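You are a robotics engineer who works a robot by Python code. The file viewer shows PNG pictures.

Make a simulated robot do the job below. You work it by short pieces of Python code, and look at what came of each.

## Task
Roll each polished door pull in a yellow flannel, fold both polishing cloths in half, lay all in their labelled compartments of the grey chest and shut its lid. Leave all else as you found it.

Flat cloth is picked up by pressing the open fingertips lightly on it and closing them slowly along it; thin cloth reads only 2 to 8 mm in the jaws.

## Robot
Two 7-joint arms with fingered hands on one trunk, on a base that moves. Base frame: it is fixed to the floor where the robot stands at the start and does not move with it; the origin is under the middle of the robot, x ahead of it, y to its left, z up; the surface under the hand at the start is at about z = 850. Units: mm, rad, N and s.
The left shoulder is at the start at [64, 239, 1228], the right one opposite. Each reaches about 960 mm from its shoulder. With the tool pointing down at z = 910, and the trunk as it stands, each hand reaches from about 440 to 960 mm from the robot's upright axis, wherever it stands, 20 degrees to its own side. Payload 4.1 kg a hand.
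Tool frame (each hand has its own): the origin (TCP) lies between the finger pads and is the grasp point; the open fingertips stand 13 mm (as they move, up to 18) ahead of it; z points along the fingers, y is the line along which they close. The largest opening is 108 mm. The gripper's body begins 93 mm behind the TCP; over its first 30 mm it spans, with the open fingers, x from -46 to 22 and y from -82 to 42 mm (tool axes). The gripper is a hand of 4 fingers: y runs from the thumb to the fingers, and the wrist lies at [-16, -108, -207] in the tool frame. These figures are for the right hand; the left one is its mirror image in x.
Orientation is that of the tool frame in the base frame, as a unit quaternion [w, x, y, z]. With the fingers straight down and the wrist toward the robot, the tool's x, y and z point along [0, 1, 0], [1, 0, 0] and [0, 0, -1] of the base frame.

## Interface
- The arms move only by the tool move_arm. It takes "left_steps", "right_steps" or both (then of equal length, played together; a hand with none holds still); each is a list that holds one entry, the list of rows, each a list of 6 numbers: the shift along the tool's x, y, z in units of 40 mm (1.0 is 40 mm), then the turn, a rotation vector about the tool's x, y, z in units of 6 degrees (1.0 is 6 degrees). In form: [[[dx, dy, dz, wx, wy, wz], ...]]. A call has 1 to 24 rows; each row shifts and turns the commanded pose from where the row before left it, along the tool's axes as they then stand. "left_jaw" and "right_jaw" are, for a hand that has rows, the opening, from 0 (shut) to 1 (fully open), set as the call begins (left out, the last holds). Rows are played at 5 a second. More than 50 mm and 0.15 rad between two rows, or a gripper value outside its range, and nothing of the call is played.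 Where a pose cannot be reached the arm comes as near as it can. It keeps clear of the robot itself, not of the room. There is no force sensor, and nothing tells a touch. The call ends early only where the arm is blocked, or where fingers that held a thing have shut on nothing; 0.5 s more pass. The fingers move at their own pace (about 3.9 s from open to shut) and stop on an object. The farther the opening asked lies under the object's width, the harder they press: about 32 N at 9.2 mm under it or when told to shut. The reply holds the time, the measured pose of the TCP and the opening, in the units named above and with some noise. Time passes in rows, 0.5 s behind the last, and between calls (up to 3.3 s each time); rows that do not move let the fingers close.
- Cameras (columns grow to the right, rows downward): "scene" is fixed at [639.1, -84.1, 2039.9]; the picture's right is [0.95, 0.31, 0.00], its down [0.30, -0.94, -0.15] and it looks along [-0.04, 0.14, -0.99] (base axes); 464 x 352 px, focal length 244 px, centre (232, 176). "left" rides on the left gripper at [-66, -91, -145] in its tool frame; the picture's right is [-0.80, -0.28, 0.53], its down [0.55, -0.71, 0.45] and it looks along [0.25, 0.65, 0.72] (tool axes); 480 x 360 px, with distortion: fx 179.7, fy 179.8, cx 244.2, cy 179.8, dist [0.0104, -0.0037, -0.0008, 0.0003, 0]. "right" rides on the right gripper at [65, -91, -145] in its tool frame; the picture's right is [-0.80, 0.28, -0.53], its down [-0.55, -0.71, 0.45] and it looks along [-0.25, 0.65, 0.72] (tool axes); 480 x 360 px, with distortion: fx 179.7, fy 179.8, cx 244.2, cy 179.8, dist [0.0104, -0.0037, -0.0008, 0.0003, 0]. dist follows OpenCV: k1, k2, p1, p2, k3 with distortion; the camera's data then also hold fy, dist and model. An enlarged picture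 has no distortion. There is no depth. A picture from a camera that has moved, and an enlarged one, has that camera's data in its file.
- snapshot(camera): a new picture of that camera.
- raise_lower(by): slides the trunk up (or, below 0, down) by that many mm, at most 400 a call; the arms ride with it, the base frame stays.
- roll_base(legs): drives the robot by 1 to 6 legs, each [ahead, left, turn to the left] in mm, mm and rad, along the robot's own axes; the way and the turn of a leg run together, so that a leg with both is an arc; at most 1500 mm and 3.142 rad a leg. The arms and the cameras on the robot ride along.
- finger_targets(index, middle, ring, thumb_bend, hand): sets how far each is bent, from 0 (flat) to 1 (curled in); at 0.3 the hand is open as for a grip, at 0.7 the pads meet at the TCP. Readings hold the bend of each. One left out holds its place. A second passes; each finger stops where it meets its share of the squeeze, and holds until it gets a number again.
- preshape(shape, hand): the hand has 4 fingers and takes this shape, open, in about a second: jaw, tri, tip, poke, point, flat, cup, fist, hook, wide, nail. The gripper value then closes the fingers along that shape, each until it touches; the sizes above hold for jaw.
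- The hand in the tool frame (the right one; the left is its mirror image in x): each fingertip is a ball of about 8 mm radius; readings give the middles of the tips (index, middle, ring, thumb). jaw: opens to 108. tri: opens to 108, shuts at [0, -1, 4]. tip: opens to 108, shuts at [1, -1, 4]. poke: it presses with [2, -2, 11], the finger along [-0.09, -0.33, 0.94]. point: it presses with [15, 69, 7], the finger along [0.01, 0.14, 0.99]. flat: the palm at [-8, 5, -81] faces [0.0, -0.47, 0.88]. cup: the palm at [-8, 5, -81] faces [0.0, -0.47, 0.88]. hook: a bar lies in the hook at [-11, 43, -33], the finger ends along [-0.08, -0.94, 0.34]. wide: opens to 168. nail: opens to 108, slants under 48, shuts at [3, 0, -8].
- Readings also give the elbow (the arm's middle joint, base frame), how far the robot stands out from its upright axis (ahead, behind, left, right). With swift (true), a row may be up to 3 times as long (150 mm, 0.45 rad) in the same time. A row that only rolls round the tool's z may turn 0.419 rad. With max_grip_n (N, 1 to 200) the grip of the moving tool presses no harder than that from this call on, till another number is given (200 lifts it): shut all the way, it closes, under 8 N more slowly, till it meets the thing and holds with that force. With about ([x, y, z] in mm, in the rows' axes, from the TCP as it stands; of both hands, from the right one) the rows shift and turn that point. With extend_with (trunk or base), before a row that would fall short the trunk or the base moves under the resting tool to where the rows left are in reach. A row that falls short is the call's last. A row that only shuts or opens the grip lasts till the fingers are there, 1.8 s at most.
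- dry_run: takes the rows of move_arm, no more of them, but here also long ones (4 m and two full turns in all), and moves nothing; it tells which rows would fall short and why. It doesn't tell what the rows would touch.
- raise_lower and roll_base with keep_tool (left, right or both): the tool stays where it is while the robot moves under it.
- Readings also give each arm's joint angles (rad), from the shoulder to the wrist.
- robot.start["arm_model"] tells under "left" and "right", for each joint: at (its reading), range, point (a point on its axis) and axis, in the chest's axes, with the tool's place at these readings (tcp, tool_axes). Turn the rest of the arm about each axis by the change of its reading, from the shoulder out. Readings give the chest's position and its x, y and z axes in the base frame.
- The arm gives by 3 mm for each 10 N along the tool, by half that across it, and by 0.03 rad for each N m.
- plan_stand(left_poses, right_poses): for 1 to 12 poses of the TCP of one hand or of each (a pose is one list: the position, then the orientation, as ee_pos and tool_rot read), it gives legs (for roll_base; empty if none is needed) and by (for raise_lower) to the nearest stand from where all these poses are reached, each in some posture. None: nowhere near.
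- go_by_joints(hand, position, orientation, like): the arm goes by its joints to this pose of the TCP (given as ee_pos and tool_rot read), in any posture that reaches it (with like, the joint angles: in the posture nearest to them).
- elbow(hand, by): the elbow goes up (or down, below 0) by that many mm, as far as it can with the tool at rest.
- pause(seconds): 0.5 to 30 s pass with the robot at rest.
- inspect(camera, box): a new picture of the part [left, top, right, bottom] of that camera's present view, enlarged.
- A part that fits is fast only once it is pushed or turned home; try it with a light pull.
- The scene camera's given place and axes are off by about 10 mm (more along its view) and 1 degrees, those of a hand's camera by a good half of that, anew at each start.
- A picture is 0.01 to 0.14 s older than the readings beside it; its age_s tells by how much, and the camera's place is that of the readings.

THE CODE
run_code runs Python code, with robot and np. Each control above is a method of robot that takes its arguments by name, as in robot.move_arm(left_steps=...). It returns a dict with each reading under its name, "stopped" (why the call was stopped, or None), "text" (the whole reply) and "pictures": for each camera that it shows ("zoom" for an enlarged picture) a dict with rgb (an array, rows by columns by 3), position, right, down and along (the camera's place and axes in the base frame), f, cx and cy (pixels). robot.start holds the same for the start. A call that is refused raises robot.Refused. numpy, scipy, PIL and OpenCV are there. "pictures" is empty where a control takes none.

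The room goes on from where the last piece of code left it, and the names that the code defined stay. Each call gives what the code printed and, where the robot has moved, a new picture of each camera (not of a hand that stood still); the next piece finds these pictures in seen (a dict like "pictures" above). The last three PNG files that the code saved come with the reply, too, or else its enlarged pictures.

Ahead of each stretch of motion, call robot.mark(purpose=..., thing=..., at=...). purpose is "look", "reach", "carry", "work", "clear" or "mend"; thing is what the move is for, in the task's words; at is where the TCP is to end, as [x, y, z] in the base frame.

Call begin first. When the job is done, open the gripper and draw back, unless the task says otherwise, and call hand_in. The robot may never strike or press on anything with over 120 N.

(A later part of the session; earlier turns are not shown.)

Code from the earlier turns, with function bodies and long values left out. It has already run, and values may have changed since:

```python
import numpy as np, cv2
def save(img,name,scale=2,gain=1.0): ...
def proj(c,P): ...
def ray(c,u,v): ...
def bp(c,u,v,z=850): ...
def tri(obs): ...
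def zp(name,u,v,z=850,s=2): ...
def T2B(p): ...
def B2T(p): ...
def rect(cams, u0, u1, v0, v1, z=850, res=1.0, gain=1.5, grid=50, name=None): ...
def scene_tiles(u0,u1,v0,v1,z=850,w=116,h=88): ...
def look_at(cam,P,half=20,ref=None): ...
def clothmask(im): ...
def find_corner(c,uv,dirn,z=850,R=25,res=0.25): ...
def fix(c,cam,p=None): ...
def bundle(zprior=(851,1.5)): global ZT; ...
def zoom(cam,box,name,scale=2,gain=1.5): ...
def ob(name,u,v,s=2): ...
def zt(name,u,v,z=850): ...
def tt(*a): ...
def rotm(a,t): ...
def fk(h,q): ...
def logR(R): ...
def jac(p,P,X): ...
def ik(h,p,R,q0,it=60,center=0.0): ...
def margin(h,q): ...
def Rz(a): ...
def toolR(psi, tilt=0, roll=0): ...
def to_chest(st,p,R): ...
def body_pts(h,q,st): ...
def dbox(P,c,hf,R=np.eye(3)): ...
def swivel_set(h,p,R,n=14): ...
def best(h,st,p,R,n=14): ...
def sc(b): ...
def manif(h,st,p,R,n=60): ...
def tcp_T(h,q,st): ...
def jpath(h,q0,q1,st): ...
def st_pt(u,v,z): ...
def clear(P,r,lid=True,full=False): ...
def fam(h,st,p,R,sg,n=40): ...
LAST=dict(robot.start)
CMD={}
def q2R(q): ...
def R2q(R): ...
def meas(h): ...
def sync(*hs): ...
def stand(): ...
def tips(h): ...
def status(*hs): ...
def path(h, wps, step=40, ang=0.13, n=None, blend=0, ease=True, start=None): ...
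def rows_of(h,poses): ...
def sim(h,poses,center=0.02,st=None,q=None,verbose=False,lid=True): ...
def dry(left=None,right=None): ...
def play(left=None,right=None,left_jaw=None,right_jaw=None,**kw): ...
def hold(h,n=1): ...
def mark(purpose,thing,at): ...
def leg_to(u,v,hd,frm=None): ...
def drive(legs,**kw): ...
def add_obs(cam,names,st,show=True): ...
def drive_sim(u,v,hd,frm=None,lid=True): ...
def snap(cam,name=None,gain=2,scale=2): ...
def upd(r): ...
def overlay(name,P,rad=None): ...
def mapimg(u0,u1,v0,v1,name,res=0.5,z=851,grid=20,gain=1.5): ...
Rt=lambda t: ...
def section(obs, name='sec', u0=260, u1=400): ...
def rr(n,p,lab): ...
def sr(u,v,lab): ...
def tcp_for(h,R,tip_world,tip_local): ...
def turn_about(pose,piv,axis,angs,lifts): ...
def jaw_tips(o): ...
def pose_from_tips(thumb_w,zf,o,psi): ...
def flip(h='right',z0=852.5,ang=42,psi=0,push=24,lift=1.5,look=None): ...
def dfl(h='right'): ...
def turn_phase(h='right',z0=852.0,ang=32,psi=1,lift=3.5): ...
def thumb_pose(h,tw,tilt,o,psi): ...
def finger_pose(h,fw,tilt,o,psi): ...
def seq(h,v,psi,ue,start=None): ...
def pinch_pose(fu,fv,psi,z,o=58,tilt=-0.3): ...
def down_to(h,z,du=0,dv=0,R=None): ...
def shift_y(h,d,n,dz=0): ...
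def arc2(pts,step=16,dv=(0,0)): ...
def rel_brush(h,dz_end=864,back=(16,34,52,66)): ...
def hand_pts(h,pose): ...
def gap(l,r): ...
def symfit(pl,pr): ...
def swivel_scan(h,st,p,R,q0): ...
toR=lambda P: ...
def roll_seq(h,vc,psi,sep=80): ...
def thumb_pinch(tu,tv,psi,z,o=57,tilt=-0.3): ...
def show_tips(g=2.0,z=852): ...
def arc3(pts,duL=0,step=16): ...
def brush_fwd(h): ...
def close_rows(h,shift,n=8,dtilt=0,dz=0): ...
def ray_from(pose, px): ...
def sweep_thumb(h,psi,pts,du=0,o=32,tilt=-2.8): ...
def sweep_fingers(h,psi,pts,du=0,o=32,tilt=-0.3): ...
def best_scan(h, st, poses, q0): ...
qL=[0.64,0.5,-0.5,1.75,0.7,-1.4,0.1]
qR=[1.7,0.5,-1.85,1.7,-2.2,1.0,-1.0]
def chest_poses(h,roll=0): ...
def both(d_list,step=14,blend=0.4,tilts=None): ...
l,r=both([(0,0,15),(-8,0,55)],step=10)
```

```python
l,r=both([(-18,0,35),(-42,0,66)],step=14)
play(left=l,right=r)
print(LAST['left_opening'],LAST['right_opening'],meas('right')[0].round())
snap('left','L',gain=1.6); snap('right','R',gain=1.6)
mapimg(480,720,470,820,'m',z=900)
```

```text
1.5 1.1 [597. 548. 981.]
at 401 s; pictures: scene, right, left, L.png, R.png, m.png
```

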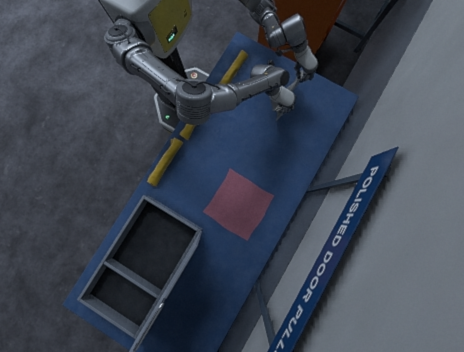

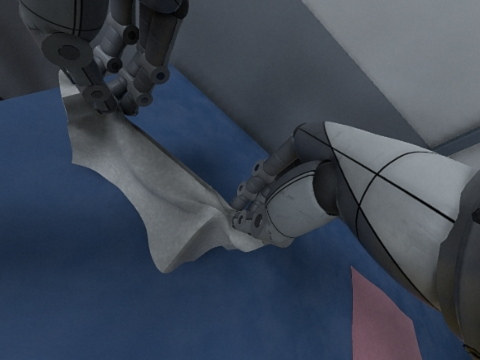

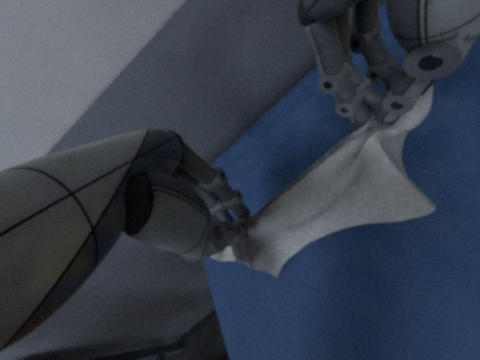

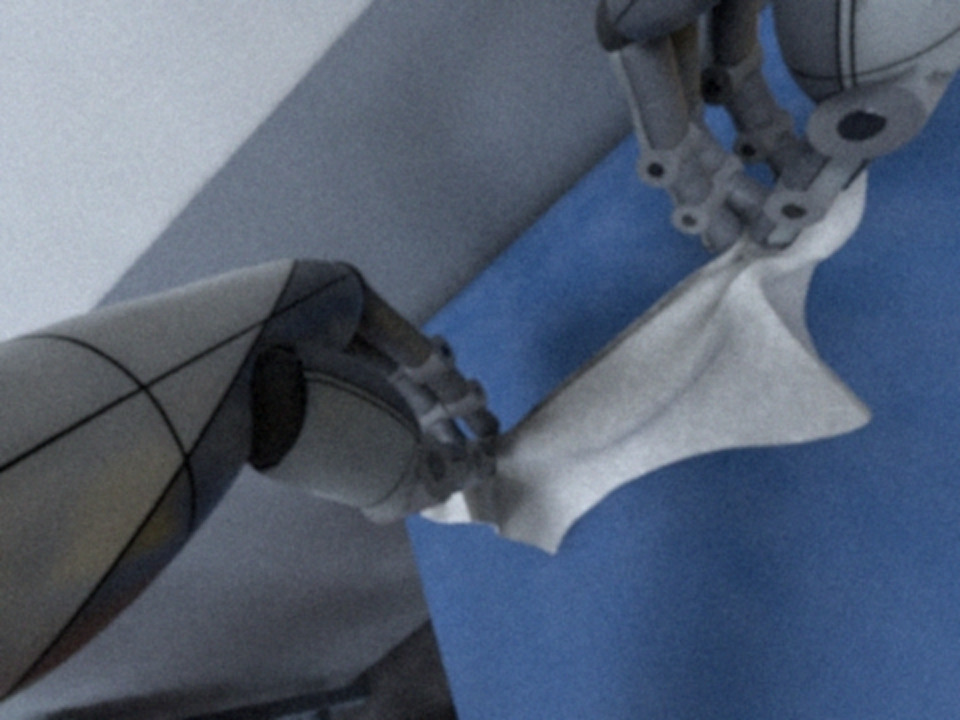

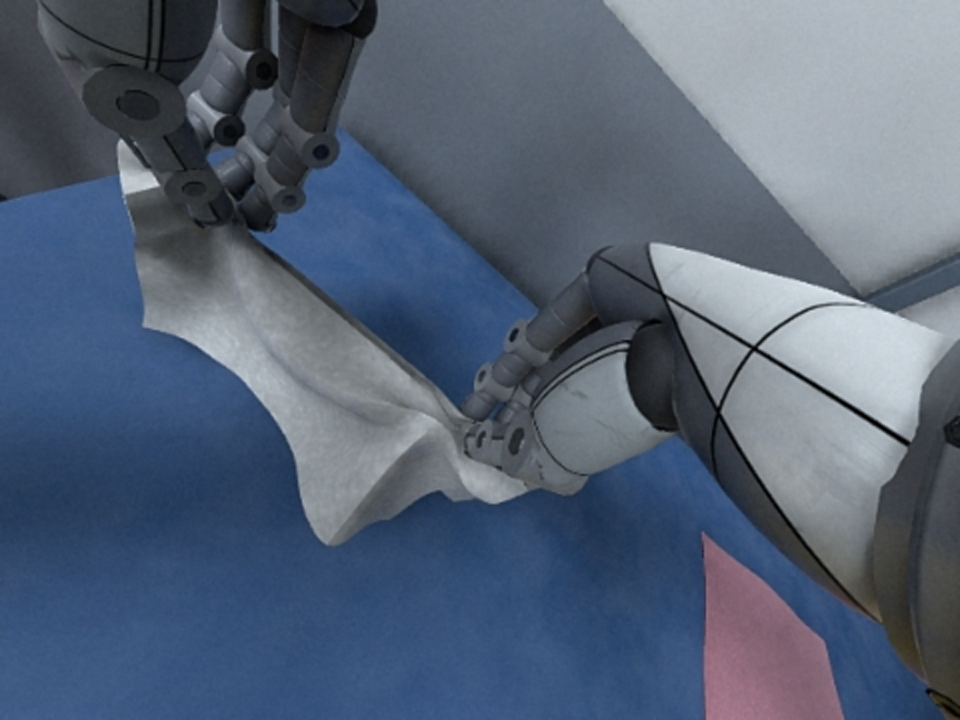

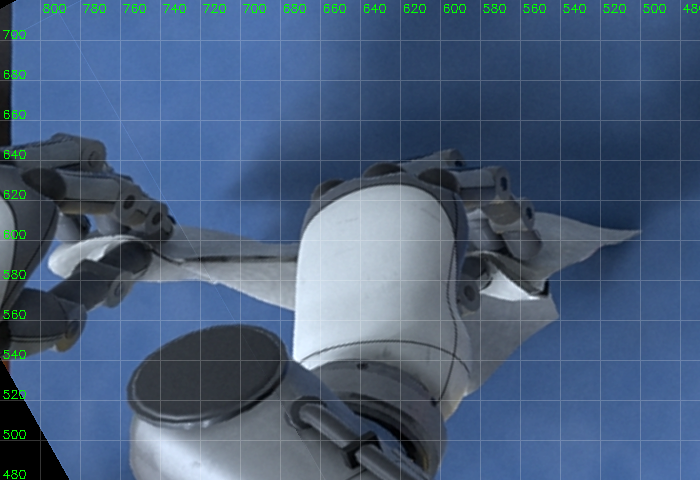

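```python
z0=CMD['right'][0][2]
D=[(8,0,958-z0),(42,0,928-z0),(84,0,897-z0),(118,0,877-z0),(132,0,870-z0)]
l,r=both(D,step=16,tilts=[0,4,10,16,18])
sim('left',l,center=0); sim('right',r,center=0); print(gap(l,r))
mark('work','white polishing cloth: lay it down folded in half',r[-1][0])
play(left=l,right=r)
print(LAST['left_opening'],LAST['right_opening'],meas('right')[0].round(),dfl('left'),dfl('right'))
snap('left','L',gain=1.6); snap('right','R',gain=1.6)
mapimg(560,800,470,820,'m',z=853)
```

```text
left sim rows 13 err 0.001 min clear 55.0 min margin 0.33 q end [ 1.05  0.26 -0.58  0.89  0.63 -1.36  0.37]
right sim rows 13 err 0.001 min clear 157.0 min margin 0.11 q end [ 1.44  0.21 -1.64  0.31 -1.36  0.97 -2.9 ]
[14. 14. 14. 13. 11. 10.  9.  7.  6.  4.  2. -0. -1.]
1.5 1.1 [730. 549. 870.] [-0.1 -0.2  1.3] [ 1.1  0.9 -0.1]
at 404 s; pictures: scene, right, left, L.png, R.png, m.png
```

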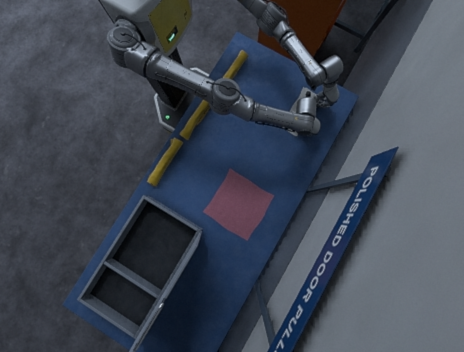

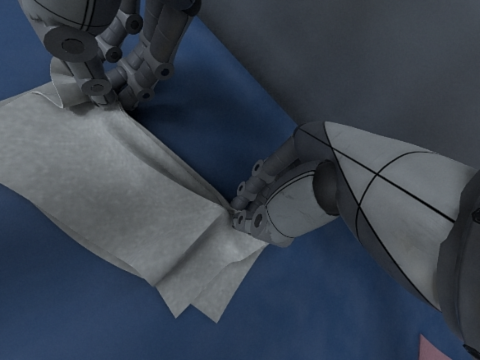

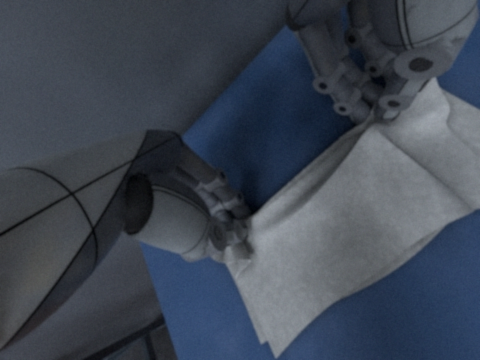

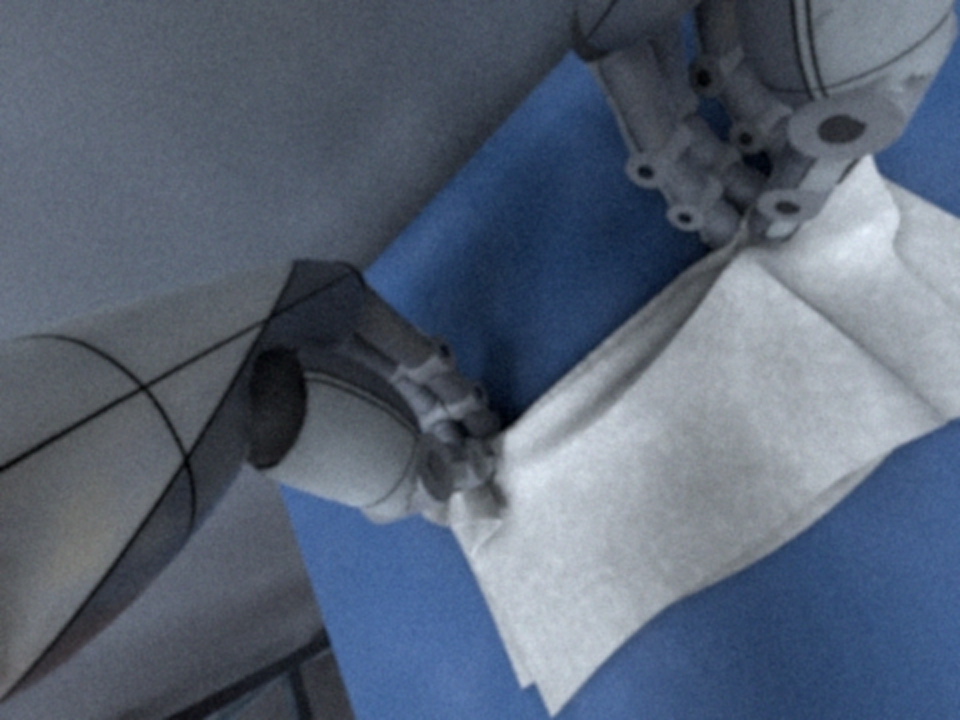

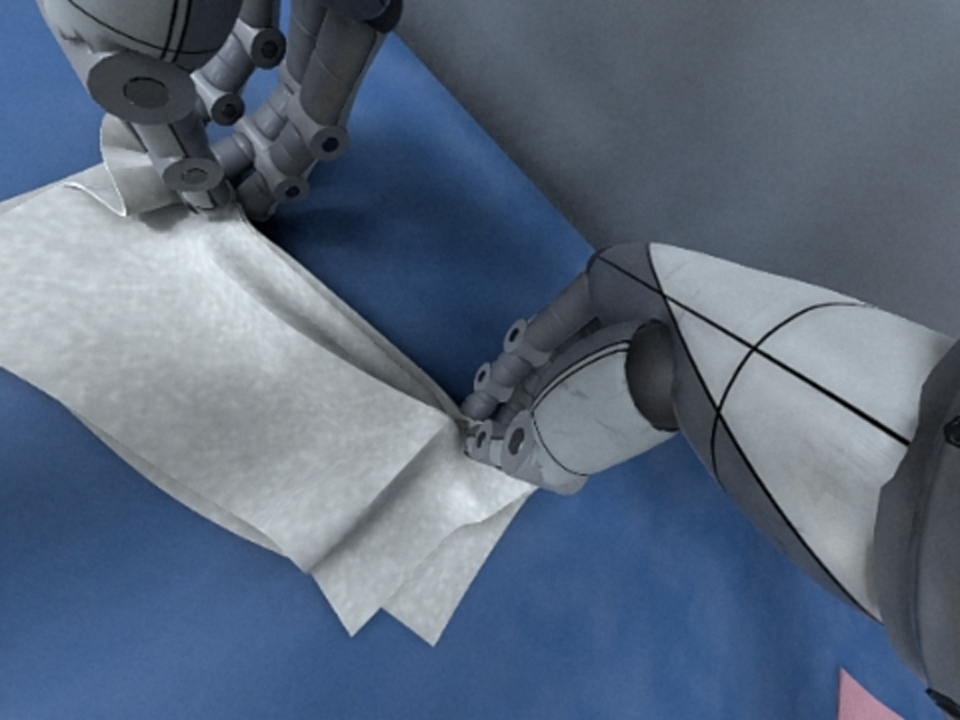

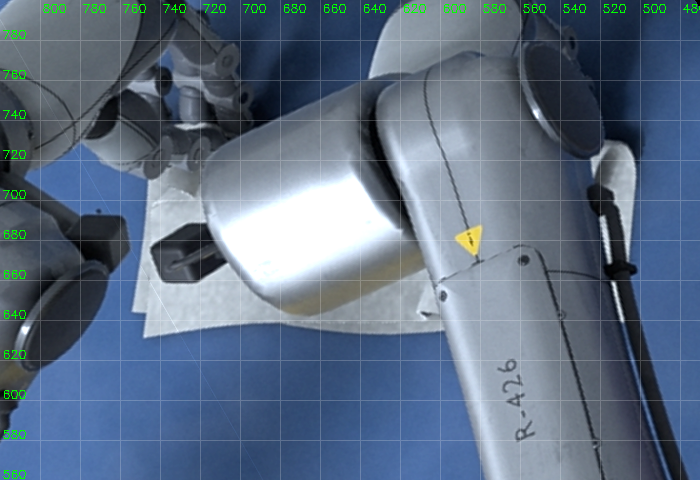

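```python
mark('clear','white polishing cloth',[640,548,935])
out=[]
for h,psi in(('left',-10),('right',8)):
    p,R=CMD[h]; a=[(p+[2*i,0,0.8*i],R) for i in range(1,5)]
    out.append(a+path(h,[(p+[6,0,25],toolR(psi,10)),(p+[-90,0,66],toolR(psi,-0.3))],step=28,start=a[-1],blend=0.5))
play(left=out[0],right=out[1],left_jaw=0.4,right_jaw=0.4)
status()
snap('left','L',gain=1.5); snap('right','R',gain=1.5)
mapimg(560,800,470,820,'m',z=853)
```

```text
t 407.7 stand [-6.5600e+01  5.7030e+02 -1.0000e-01  1.2262e+03] stopped: None
left [644.1 705.6 936.8] cmd-meas [ 0.7 -0.3 -0.8] [-0.1 -0.1  0.1] open 40.7 [0.54, 0.54, 0.54, 0.55] q [ 0.73  0.41 -0.52  1.75  0.4  -1.55  0.61] elbow [288. 910. 984.] clear 64
right [638.4 548.3 936.7] cmd-meas [ 0.9 -0.6 -0.7] [ 0.  -0.1  0. ] open 41.8 [0.54, 0.54, 0.54, 0.55] q [ 1.74  0.6  -1.88  1.39 -1.92  0.77 -1.84] elbow [ 391.  273. 1326.] clear 213
at 408 s; pictures: scene, right, left, L.png, R.png, m.png
```

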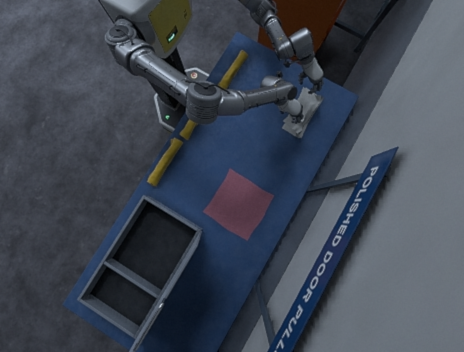

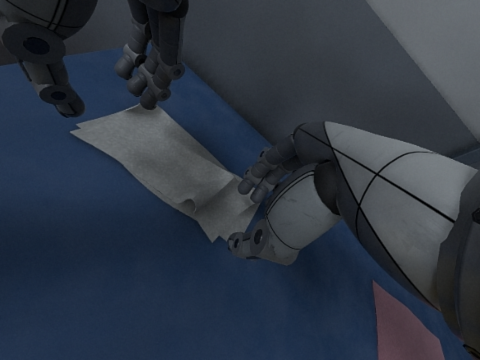

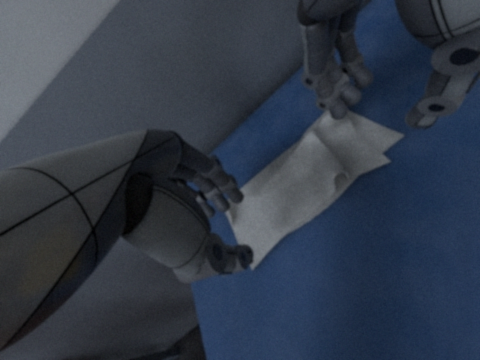

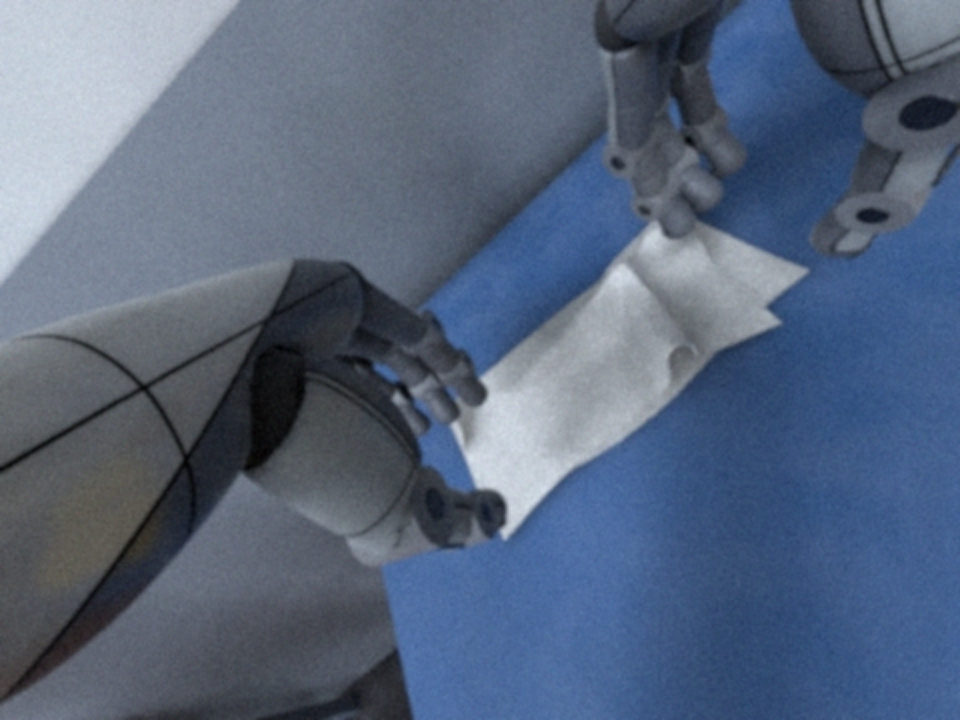

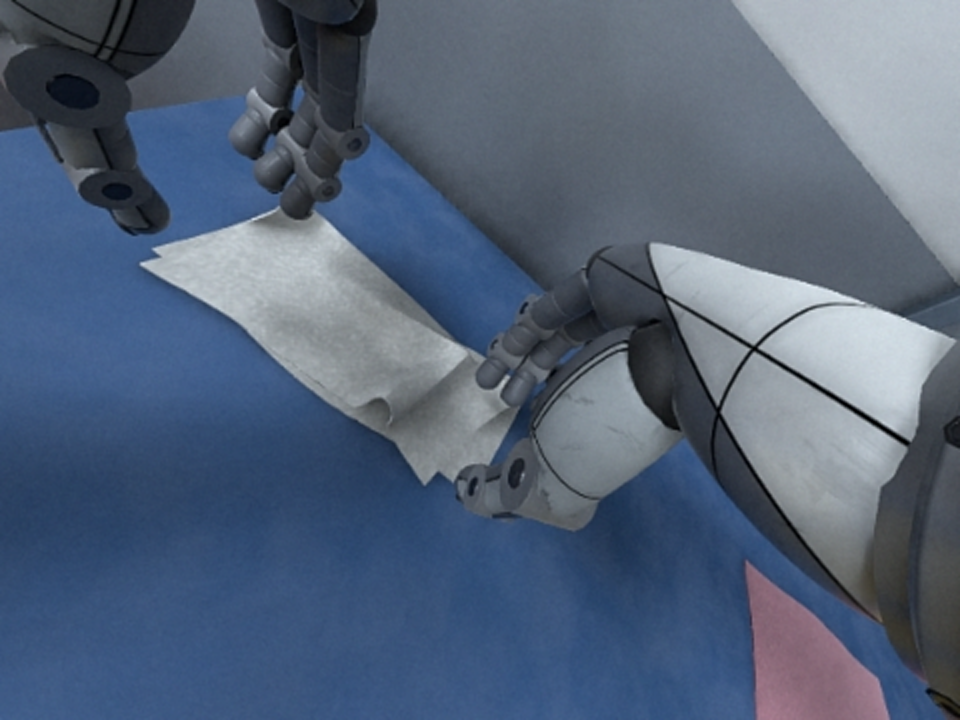

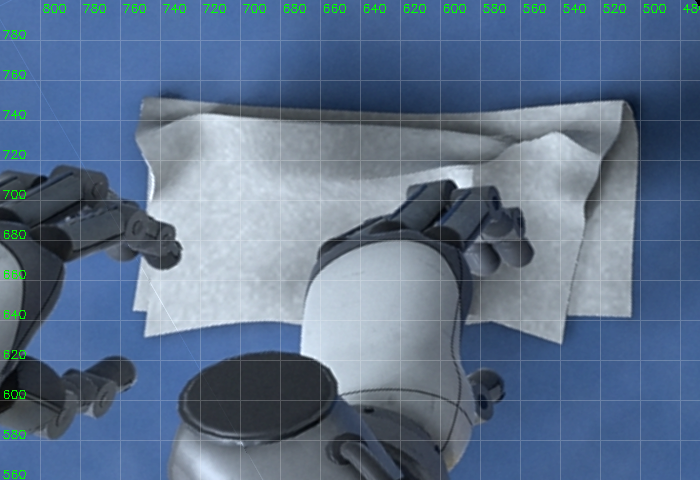

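```python
print('flute',tt(('L',690,352),('R',388,402)),tt(('L',625,264),('R',465,350)),'top corner',tt(('L',781,322),('R',425,486)))
mark('work','white polishing cloth: smooth the wrinkle',[674,524,862])
RL=toolR(-10,-0.5); RR=toolR(8,-0.8)
l=path('left',[(np.array([678,712,880.]),RL),(np.array([680,712,862.]),RL)],step=18,blend=0.3)
r=path('right',[(np.array([672,558,880.]),RR),(np.array([674,558,862.]),RR)],n=len(l),blend=0.3)
print(gap(l,r))
play(left=l,right=r)
print(dfl('left'),dfl('right'),tips('right').round(1).tolist())
snap('left','L',gain=1.5); snap('right','R',gain=1.5)
```

```text
flute (array([633.2, 595.1, 895. ]), array([3., 3.])) (array([698.1, 576.7, 900.4]), array([0.6, 0.6])) top corner (array([628.6, 540.3, 852.7]), array([0.5, 0.5]))
[14. 13. 12. 11. 11. 11.]
[-1.  -0.4  2.3] [-1.5  1.   2.3] [[699.8, 571.7, 860.9], [702.3, 553.1, 861.0], [706.0, 537.0, 863.6], [643.3, 552.6, 860.9]]
at 409 s; pictures: scene, right, left, L.png, R.png
```

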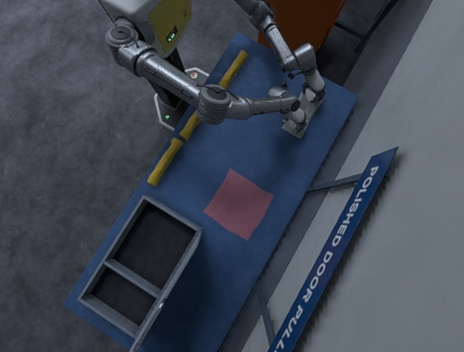

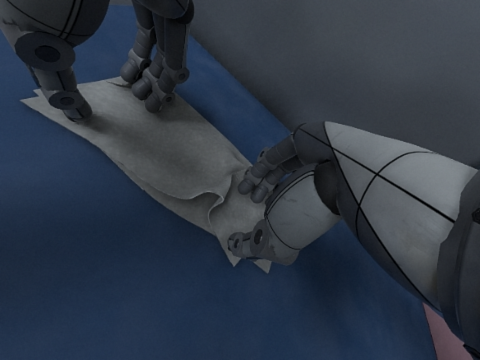

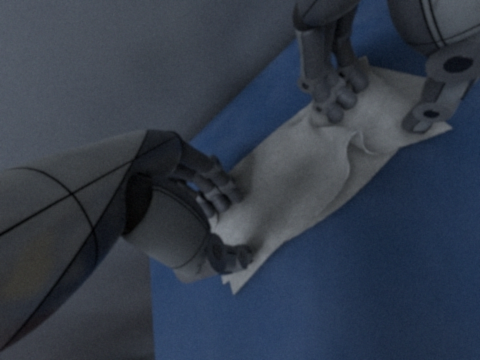

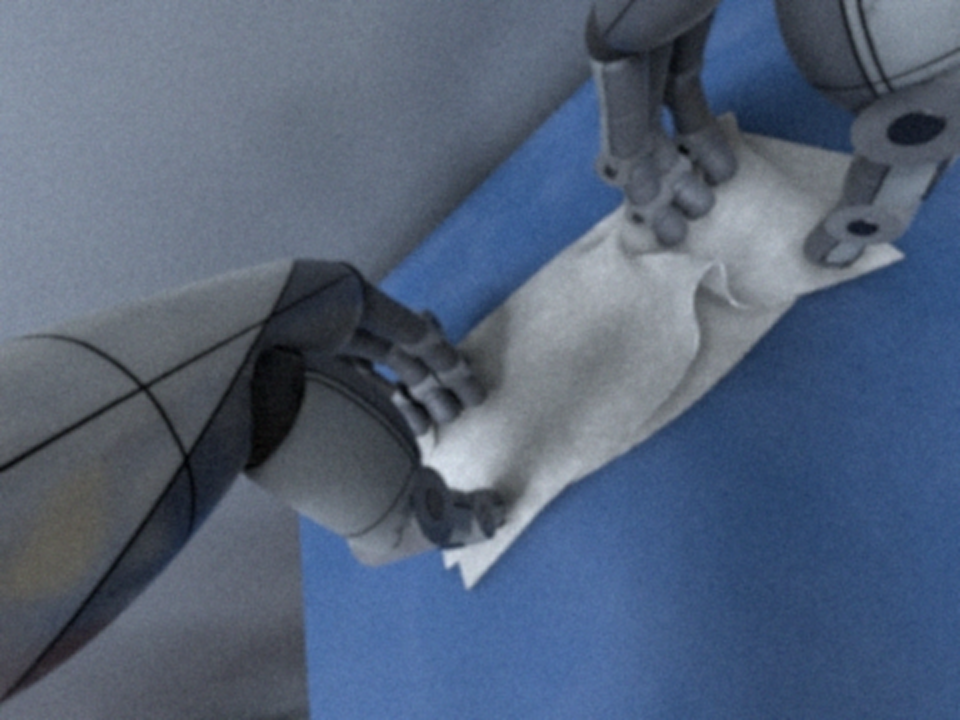

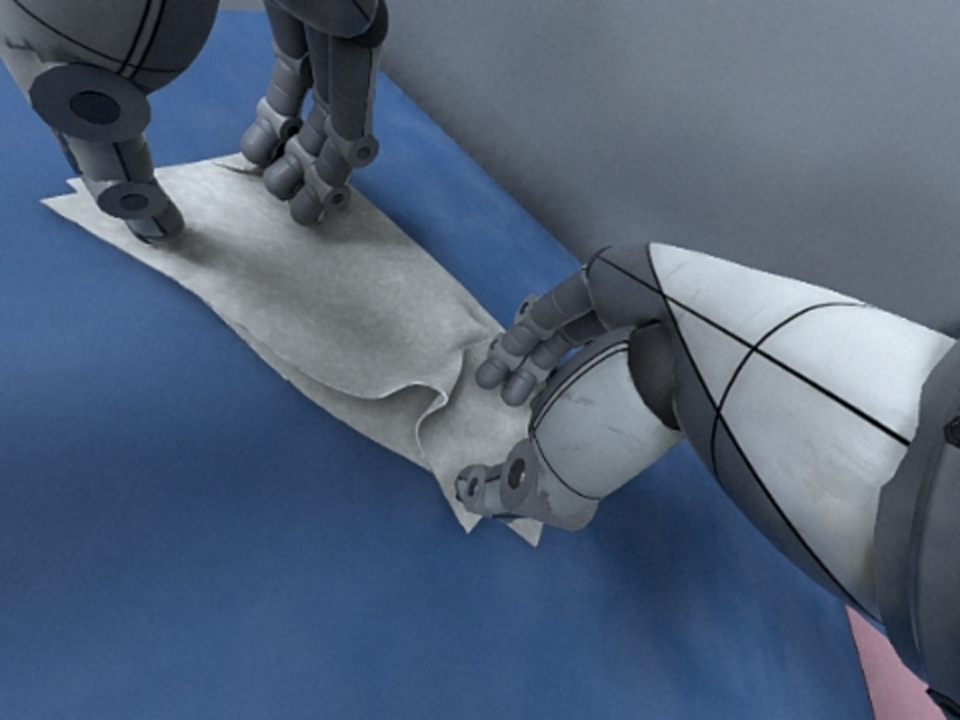

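```python
r=path('right',[(np.array([678,529,862.3]),toolR(22,-0.8))],n=7)
play(right=r)
print(dfl('left'),dfl('right'),tips('right').round(1).tolist())
snap('left','L',gain=1.5); snap('right','R',gain=1.5)
```

```text
[-1.2 -0.5  2. ] [-0.4  1.5  2.4] [[701.1, 549.3, 861.3], [708.0, 531.9, 861.5], [715.4, 517.2, 864.1], [651.3, 516.2, 861.5]]
at 411 s; pictures: scene, right, L.png, R.png
```

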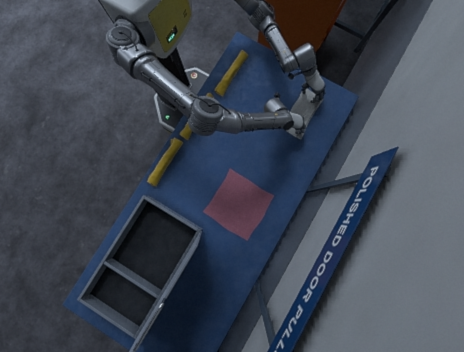

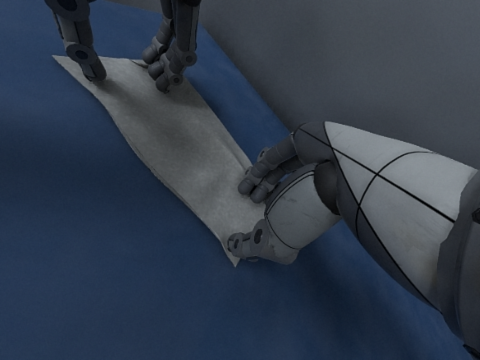

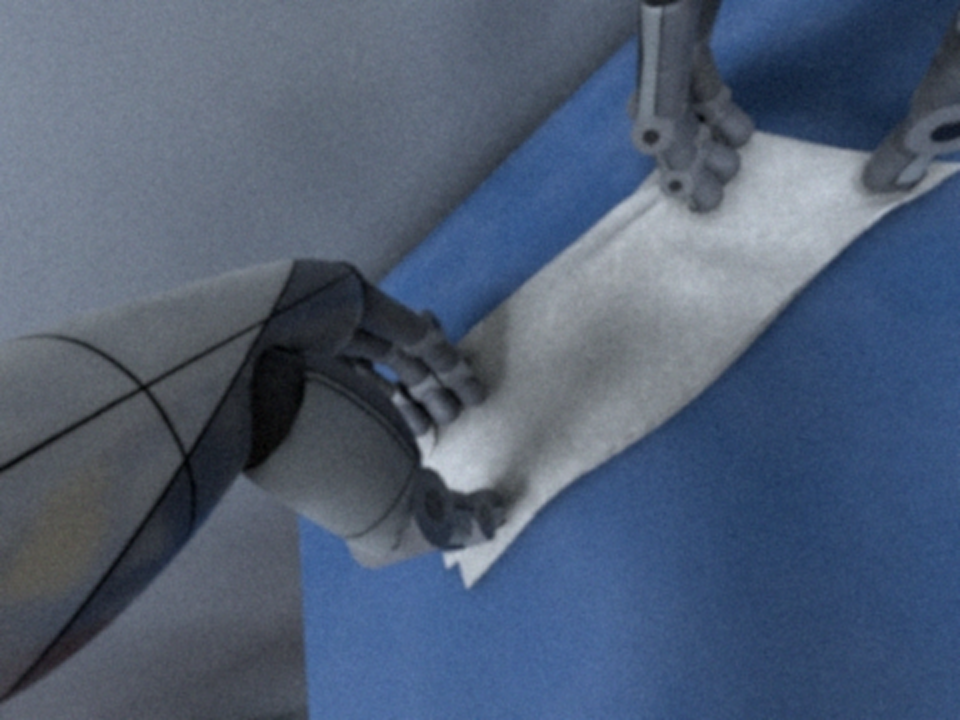

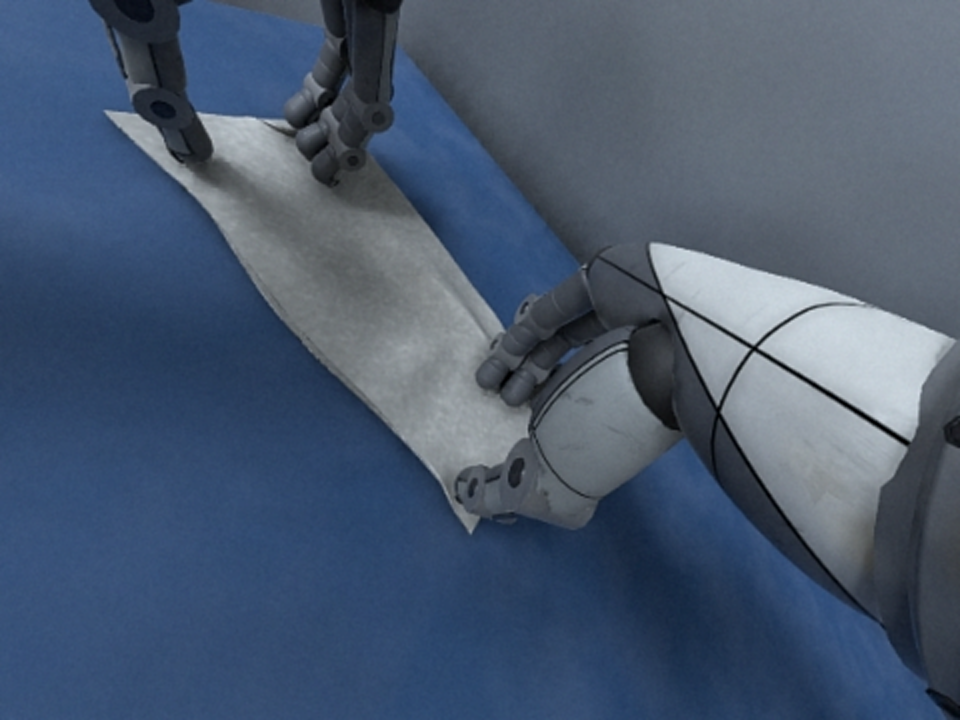

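```python
mapimg(480,820,-120,260,'m',z=851)
def foldA(H):
    p,R=H
    return [(p+[0,0,-44],R),(p+[-10,0,10],R),(p+[-60,0,62],R),(p+[-130,0,68],R),(p+[-200,0,25],R@rotm([1,0,0],-0.15)),(p+[-250,0,-33],R@rotm([1,0,0],-0.3))]
HL=(np.array([647,150,903.]),toolR(-10,-0.3)); HR=(np.array([642,-8,903.]),toolR(8,-0.3))
for S_ in [(-100,60,0),(-100,130,0),(-120,180,-8),(-140,100,0)]:
    st=(S_[0],S_[1],np.radians(S_[2]),1227); print(S_)
    for h,H in(('left',HL),('right',HR)):
        q0=np.array(LAST[h+'_joint angles']); p0=tcp_T(h,q0,st)[:2]
        q,e=ik(h,*to_chest(st,*H),q0)
        sim(h,[H]+path(h,foldA(H),start=H,step=25),st=st,q=q,center=0)
```

```text
(-100, 60, 0)
left sim rows 19 err 0.0 min clear -4.0 min margin 0.2 q end [ 0.17  0.42 -0.86  2.28 -0.29 -1.39  0.84]
right sim rows 19 err 0.001 min clear -8.0 min margin 0.02 q end [ 1.56  0.6  -1.94  2.28 -2.84  1.52 -0.93]
(-100, 130, 0)
left sim rows 19 err 0.0 min clear -10.0 min margin 0.19 q end [ 0.29  0.32 -1.01  2.19 -0.36 -1.49  0.95]
right sim rows 19 err 0.151 min clear -8.0 min margin 0.01 q end [ 1.49  0.83 -1.96  2.37 -2.85  1.44 -1.02]
(-120, 180, -8)
left sim rows 19 err 0.001 min clear -19.0 min margin 0.16 q end [ 0.31  0.31 -0.98  2.14 -0.4  -1.55  1.03]
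right sim rows 19 err 0.131 min clear -14.0 min margin 0.01 q end [ 1.31  0.94 -1.69  2.25 -2.85  1.19 -1.36]
(-140, 100, 0)
left sim rows 19 err 0.0 min clear 10.0 min margin 0.27 q end [ 0.29  0.35 -0.88  2.15 -0.27 -1.4   0.87]
right sim rows 19 err 0.053 min clear -9.0 min margin 0.01 q end [ 1.52  0.77 -1.92  2.23 -2.85  1.35 -1.05]
at 411 s; pictures: m.png
```

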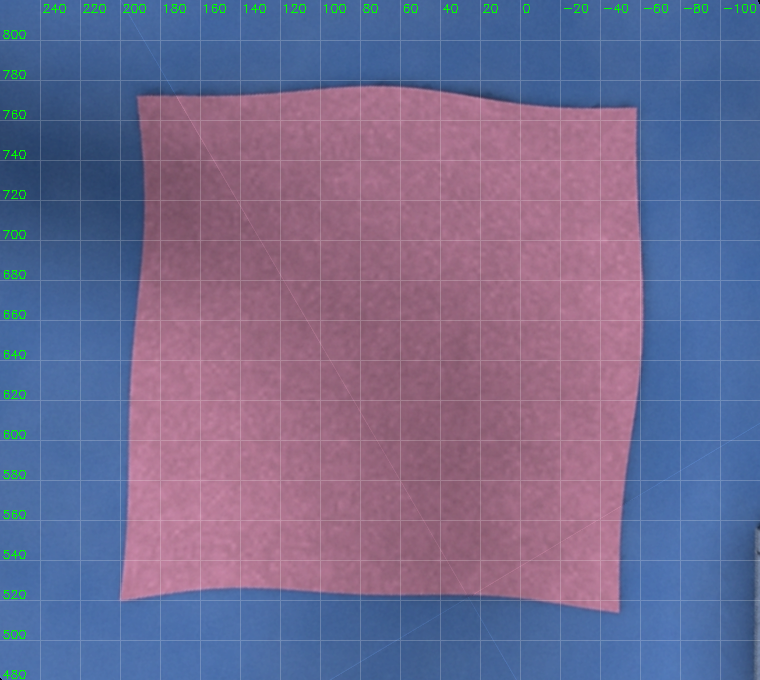

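```python
def detail(h,st,p,R,q0):
    q,e=ik(h,*to_chest(st,p,R),q0); P_,r_=body_pts(h,q,st); c,ij=clear(P_,r_,full=True); print(h,q.round(2),round(e,3),'clear',round(c),'obst,pt',ij,P_[ij[1]].round(),r_[ij[1]]); return q
st=(-120,100,0.,1227)
q=detail('right',st,HR[0]+[0,0,-44],HR[1],LAST['right_joint angles']); print(body_pts('right',q,st)[0].round()[5:])
manif('right',st,HR[0]+[0,0,-44],HR[1],n=50)
manif('left',st,HL[0]+[0,0,-44],HL[1],n=50)
```

```text
right [ 1.54  0.62 -1.91  1.13 -1.83  0.56 -2.13] 0.001 clear -10 obst,pt (np.int64(5), np.int64(14)) [ 554.  -92. 1121.] 45
[[ 341. -230. 1255.]
 [ 337. -244. 1235.]
 [ 344. -215. 1275.]
 [ 387. -210. 1233.]
 [ 434. -191. 1212.]
 [ 434. -191. 1212.]
 [ 464. -166. 1189.]
 [ 494. -141. 1167.]
 [ 524. -117. 1144.]
 [ 554.  -92. 1121.]
 [ 584.  -67. 1099.]
 [ 506.  -43. 1105.]
 [ 536.  -39. 1065.]
 [ 566.  -35. 1026.]
 [ 542.   44. 1004.]]
  elbow z 1302 clear   37 marg 0.14 [ 1.72  0.54 -2.43  1.46  0.63 -0.37  2.09]
  elbow z 1099 clear   37 marg 0.98 [ 1.06  0.63 -1.25  1.47  0.64 -1.03  1.11]
  elbow z 1034 clear   30 marg 0.83 [ 0.89  0.49 -0.92  1.43  0.51 -1.18  0.87]
  elbow z  984 clear  -13 marg 0.71 [ 0.77  0.31 -0.61  1.39  0.33 -1.28  0.63]
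  elbow z  956 clear  -18 marg 0.49 [ 0.71  0.09 -0.3   1.34  0.11 -1.34  0.36]
  elbow z  959 clear    3 marg 0.24 [ 0.73 -0.16  0.05  1.28 -0.14 -1.33  0.08]
  elbow z  989 clear   37 marg 0.05 [ 0.83 -0.35  0.42  1.24 -0.37 -1.26 -0.16]
  elbow z 1280 clear   -5 marg 0.44 [ 1.64  0.57 -2.12  1.12 -1.7   0.44 -2.09]
  elbow z  981 clear  -19 marg 0.01 [ 0.76  0.25 -0.17  1.26 -2.85  1.29 -2.96]
  elbow z  970 clear    7 marg 0.01 [ 0.78 -0.3   0.65  1.38  2.85  1.3   2.68]
  elbow z 1246 clear  130 marg 0.51 [ 1.55  0.54 -2.05  1.41  0.82 -0.61  1.66]
  elbow z 1164 clear  130 marg 0.97 [ 1.29  0.57 -1.6   1.41  0.75 -0.86  1.33]
  elbow z 1104 clear  130 marg 0.93 [ 1.11  0.52 -1.3   1.39  0.66 -1.02  1.13]
  elbow z 1031 clear  100 marg 0.78 [ 0.92  0.37 -0.91  1.34  0.47 -1.18  0.85]
  elbow z  986 clear   62 marg 0.59 [ 0.81  0.19 -0.6   1.3   0.27 -1.27  0.6 ]
  elbow z  967 clear   51 marg 0.38 [ 0.76 -0.02 -0.29  1.24  0.05 -1.31  0.35]
  elbow z  976 clear   62 marg 0.16 [ 0.79 -0.25  0.08  1.18 -0.22 -1.28  0.09]
  elbow z 1000 clear   80 marg 0.01 [ 0.87 -0.39  0.39  1.15 -0.41 -1.21 -0.09]
  elbow z 1238 clear  130 marg 0.01 [ 1.83 -0.38  2.56  1.02 -1.42 -0.52 -0.75]
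  elbow z 1272 clear  130 marg 0.45 [ 1.64  0.46 -2.12  1.03 -1.62  0.46 -2.14]
  elbow z 1141 clear  130 marg 0.61 [ 1.21  0.53 -1.18  1.08 -2.23  0.92 -2.39]
  elbow z  997 clear   77 marg 0.01 [ 0.83  0.2  -0.25  1.17 -2.85  1.26 -2.91]
  elbow z  976 clear   55 marg 0.01 [ 0.8  -0.3   0.55  1.3   2.85  1.27  2.78]
at 411 s; pictures: none, as the robot has not moved
```

```python
HL=(np.array([729,65,903.]),toolR(-103,-0.3)); HR=(np.array([571,73,903.]),toolR(-85,-0.3))
def foldA(H,d=np.array([0.05,1.,0])):
    p,R=H; z=np.array([0,0,1.])
    return [(p-44*z,R),(p+10*d+10*z,R),(p+60*d+62*z,R),(p+130*d+72*z,R),(p+200*d+25*z,R@rotm([1,0,0],-0.15)),(p+250*d-33*z,R@rotm([1,0,0],-0.3))]
for S_ in [(20,420,-45),(0,480,-40),(40,560,-55),(-20,380,-30),(20,640,-55),(0,560,-45)]:
    st=(S_[0],S_[1],np.radians(S_[2]),1227); print(S_)
    for h,H in(('left',HL),('right',HR)):
        q0=np.array(LAST[h+'_joint angles']); p0=tcp_T(h,q0,st)[:2]
        ps=path(h,[H]+foldA(H),start=p0,step=25)
        sim(h,ps[3:],st=st,q=q0,center=0)
```

```text
(20, 420, -45)
left sim rows 21 err 0.0 min clear 73.0 min margin 0.61 q end [ 0.22  0.95  0.    1.61  1.72 -1.22 -0.97]
right sim rows 23 err 0.916 min clear 91.0 min margin 0.01 q end [ 1.62 -0.39 -1.48  0.68 -2.34  1.95 -0.95]
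(0, 480, -40)
left sim rows 22 err 0.001 min clear 73.0 min margin 0.57 q end [ 0.51  0.81 -0.2   1.41  1.64 -1.22 -0.97]
right sim rows 24 err 0.424 min clear 128.0 min margin 0.01 q end [ 1.64 -0.39 -1.69  0.37 -2.13  1.72 -1.08]
(40, 560, -55)
left sim rows 21 err 0.0 min clear 73.0 min margin 0.66 q end [ 0.19  0.93 -0.01  1.67  1.58 -1.08 -0.77]
right sim rows 23 err 0.455 min clear 139.0 min margin 0.01 q end [ 1.65 -0.39 -1.59  0.56 -2.3   1.69 -1.11]
(-20, 380, -30)
left sim rows 23 err 0.001 min clear 73.0 min margin 0.54 q end [ 0.65  0.76 -0.26  1.23  1.7  -1.35 -1.14]
right sim rows 25 err 0.756 min clear 103.0 min margin 0.01 q end [ 1.62 -0.39 -1.63  0.25 -2.16  1.82 -1.05]
(20, 640, -55)
left sim rows 22 err 0.145 min clear 73.0 min margin 0.38 q end [ 0.54  1.1  -0.55  1.47  1.85 -0.78 -0.83]
right sim rows 22 err 0.663 min clear 122.0 min margin 0.01 q end [ 1.53 -0.39 -1.36  0.45 -2.63  1.6  -1.3 ]
(0, 560, -45)
left sim rows 21 err 0.135 min clear 73.0 min margin 0.46 q end [ 0.63  0.98 -0.53  1.38  1.85 -0.94 -0.95]
right sim rows 23 err 0.307 min clear 131.0 min margin 0.01 q end [ 1.66 -0.39 -1.79  0.39 -2.06  1.61 -1.14]
at 411 s; pictures: none, as the robot has not moved
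```

```python
HL=(np.array([649,155,903.]),toolR(-13,-0.3)); HR=(np.array([644,0,903.]),toolR(4,-0.3))
print(gap([HL],[HR]))
def keyA(H):
    p,R=H
    return [(p+[0,0,-44],R),(p+[-60,0,62],R),(p+[-130,0,70],R),(p+[-240,0,-33],R@rotm([1,0,0],-0.2))]
res=[]
for su in(-140,-80):
  for sv,hd in[(60,0),(150,0),(250,0),(250,-12),(350,-10),(350,-22),(450,-20),(450,-32)]:
    for zc in (1227,1330):
      st=(su,sv,np.radians(hd),zc)
      a=best_scan('right',st,keyA(HR),qR); b=best_scan('left',st,keyA(HL),qL)
      if a and b: print(su,sv,hd,zc,'R',a[:4],a[4],'L',b[:4])
```

```text
[10.]
-140 60 0 1227 R (6, 6, np.float64(0.26), 1266) [ 1.64  0.42 -2.15  0.95 -1.56  0.49 -2.1 ] L (61, 115, np.float64(0.3), 1264)
-140 60 0 1330 R (3, 3, np.float64(0.05), 1255) [ 1.35  0.34 -1.85  0.71 -1.84  0.54 -2.19] L (107, 107, np.float64(0.54), 1151)
-140 150 0 1227 R (8, 8, np.float64(0.08), 1284) [ 1.65  0.57 -2.26  1.04 -1.48  0.36 -2.2 ] L (76, 107, np.float64(0.38), 1131)
-140 250 0 1227 R (-1, -1, np.float64(0.03), 1222) [ 1.36  0.84 -1.7   1.06 -1.75  0.56 -2.49] L (106, 111, np.float64(0.53), 1166)
-140 250 0 1330 R (-6, -6, np.float64(0.01), 1113) [ 0.76  0.51 -0.44  0.9  -2.5   0.87 -2.99] L (77, 118, np.float64(0.38), 1212)
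-140 250 -12 1227 R (-7, -7, np.float64(0.03), 1085) [ 1.06  0.38 -0.66  0.8  -2.36  0.95 -2.97] L (80, 108, np.float64(0.4), 1120)
-80 60 0 1227 R (15, 15, np.float64(0.25), 1307) [ 1.74  0.46 -2.19  1.25 -1.88  0.53 -1.67] L (33, 50, np.float64(0.16), 1042)
-80 60 0 1330 R (22, 35, np.float64(0.11), 1341) [ 1.63  0.26 -2.41  1.05 -1.91  0.37 -1.48] L (84, 84, np.float64(0.43), 1053)
-80 150 0 1227 R (9, 23, np.float64(0.05), 1323) [ 1.75  0.61 -2.28  1.33 -1.93  0.41 -1.67] L (52, 84, np.float64(0.26), 1079)
-80 250 0 1227 R (0, 0, np.float64(0.06), 1134) [ 0.98  0.92 -1.03  1.38 -2.21  0.92 -2.46] L (80, 112, np.float64(0.4), 1159)
-80 250 -12 1227 R (2, 2, np.float64(0.05), 1209) [ 1.39  0.65 -1.62  1.11 -1.89  0.64 -2.43] L (55, 111, np.float64(0.27), 1140)
-80 350 -10 1227 R (-7, -7, np.float64(0.04), 1211) [ 1.33  0.84 -1.65  1.08 -1.66  0.53 -2.72] L (86, 118, np.float64(0.43), 1186)
at 411 s; pictures: none, as the robot has not moved
```

```python
def pink_keys(h):
    v,psi,du=(150,-10,3) if h=='left' else (-8,8,0); R=toolR(psi,-0.3)
    return [(np.array([u+du,v+dv,z]),R@rotm([1,0,0],np.radians(t))) for u,dv,z,t in [(562,0,885,0),(562,0,861,0),(472,0,861,0),(480,0,880,0),(555,0,880,0),(555,0,859,0),(540,5,915,0),(440,55,980,0),(480,60,928,4),(560,60,870,15)]]
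for S_ in [(-160,80,0,1297),(-160,120,0,1297),(-130,90,0,1297)]:
    st=(S_[0],S_[1],np.radians(S_[2]),S_[3]); print(S_)
    for h in('left','right'):
        q0=np.array(LAST[h+'_joint angles']); p0=tcp_T(h,q0,st)[:2]; print(p0[0].round(),end=' ')
        q=sim(h,path(h,pink_keys(h),start=p0,step=25),st=st,q=q0,center=0)
    drive_sim(*S_[:3],frm=stand()[:3]+(1297,))
```

```text
(-160, 80, 0, 1297)
[584. 222. 941.] left sim rows 29 err 0.001 min clear 75.0 min margin 0.35 q end [ 0.76  0.29 -0.59  1.28  0.49 -1.4   0.5 ]
[583.  41. 942.] right sim rows 28 err 0.001 min clear 43.0 min margin 0.47 q end [ 1.43  0.39 -1.82  0.86 -1.55  0.77 -2.42]
[121, 212, [678.0, 711.0], [677.0, 530.0]]
[119, 212, [659.0, 613.0], [658.0, 432.0]]
[119, 212, [641.0, 515.0], [639.0, 334.0]]
[119, 154, [622.0, 417.0], [621.0, 236.0]]
[119, 100, [603.0, 320.0], [602.0, 138.0]]
[119, 40, [584.0, 222.0], [583.0, 41.0]]
(-160, 120, 0, 1297)
[584. 262. 941.] left sim rows 30 err 0.001 min clear 76.0 min margin 0.32 q end [ 0.79  0.23 -0.61  1.24  0.45 -1.41  0.53]
[583.  81. 942.] right sim rows 29 err 0.001 min clear 51.0 min margin 0.45 q end [ 1.42  0.48 -1.83  0.92 -1.55  0.74 -2.45]
[121, 212, [678.0, 711.0], [677.0, 530.0]]
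[119, 212, [659.0, 621.0], [658.0, 440.0]]
[119, 212, [641.0, 531.0], [639.0, 350.0]]
[119, 169, [622.0, 441.0], [621.0, 260.0]]
[119, 123, [603.0, 352.0], [602.0, 170.0]]
[119, 69, [584.0, 262.0], [583.0, 81.0]]
(-130, 90, 0, 1297)
[614. 232. 941.] left sim rows 29 err 0.001 min clear 64.0 min margin 0.29 q end [ 0.7   0.29 -0.59  1.41  0.44 -1.47  0.54]
[613.  51. 942.] right sim rows 29 err 0.001 min clear 31.0 min margin 0.38 q end [ 1.45  0.46 -1.84  1.04 -1.65  0.76 -2.27]
[121, 212, [678.0, 711.0], [677.0, 530.0]]
[119, 212, [665.0, 615.0], [664.0, 434.0]]
[119, 212, [653.0, 519.0], [651.0, 338.0]]
[119, 144, [640.0, 423.0], [639.0, 242.0]]
[119, 89, [627.0, 328.0], [626.0, 146.0]]
[119, 27, [614.0, 232.0], [613.0, 51.0]]
at 411 s; pictures: none, as the robot has not moved
```

```python
mark('clear','white polishing cloth',CMD['right'][0]+[0,0,70])
upd(robot.raise_lower(by=70)); sync()
mark('reach','pink polishing cloth',[573,81,935])
drive([leg_to(-170,120,0)])
status()
mapimg(560,800,470,820,'m',z=853)
snap('left','L',gain=1.5); snap('right','R',gain=1.5)
```

```text
t 415.5 stand [-1.6310e+02  1.0310e+02  5.0000e-01  1.2965e+03] stopped: None
left [579.8 252.4 932.4] cmd-meas [0. 0. 0.] [0. 0. 0.] open 43.5 [0.54, 0.54, 0.54, 0.54] q [ 0.7   0.38 -0.56  1.53  0.37 -1.32  0.56] elbow [ 179.  436. 1043.] clear 119
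right [579.9  69.8 932.7] cmd-meas [0. 0. 0.] [0. 0. 0.] open 42.2 [0.54, 0.54, 0.54, 0.55] q [ 1.55  0.57 -1.87  1.15 -1.76  0.49 -2.36] elbow [ 301. -204. 1323.] clear 63
at 416 s; pictures: scene, right, left, m.png, L.png, R.png
```

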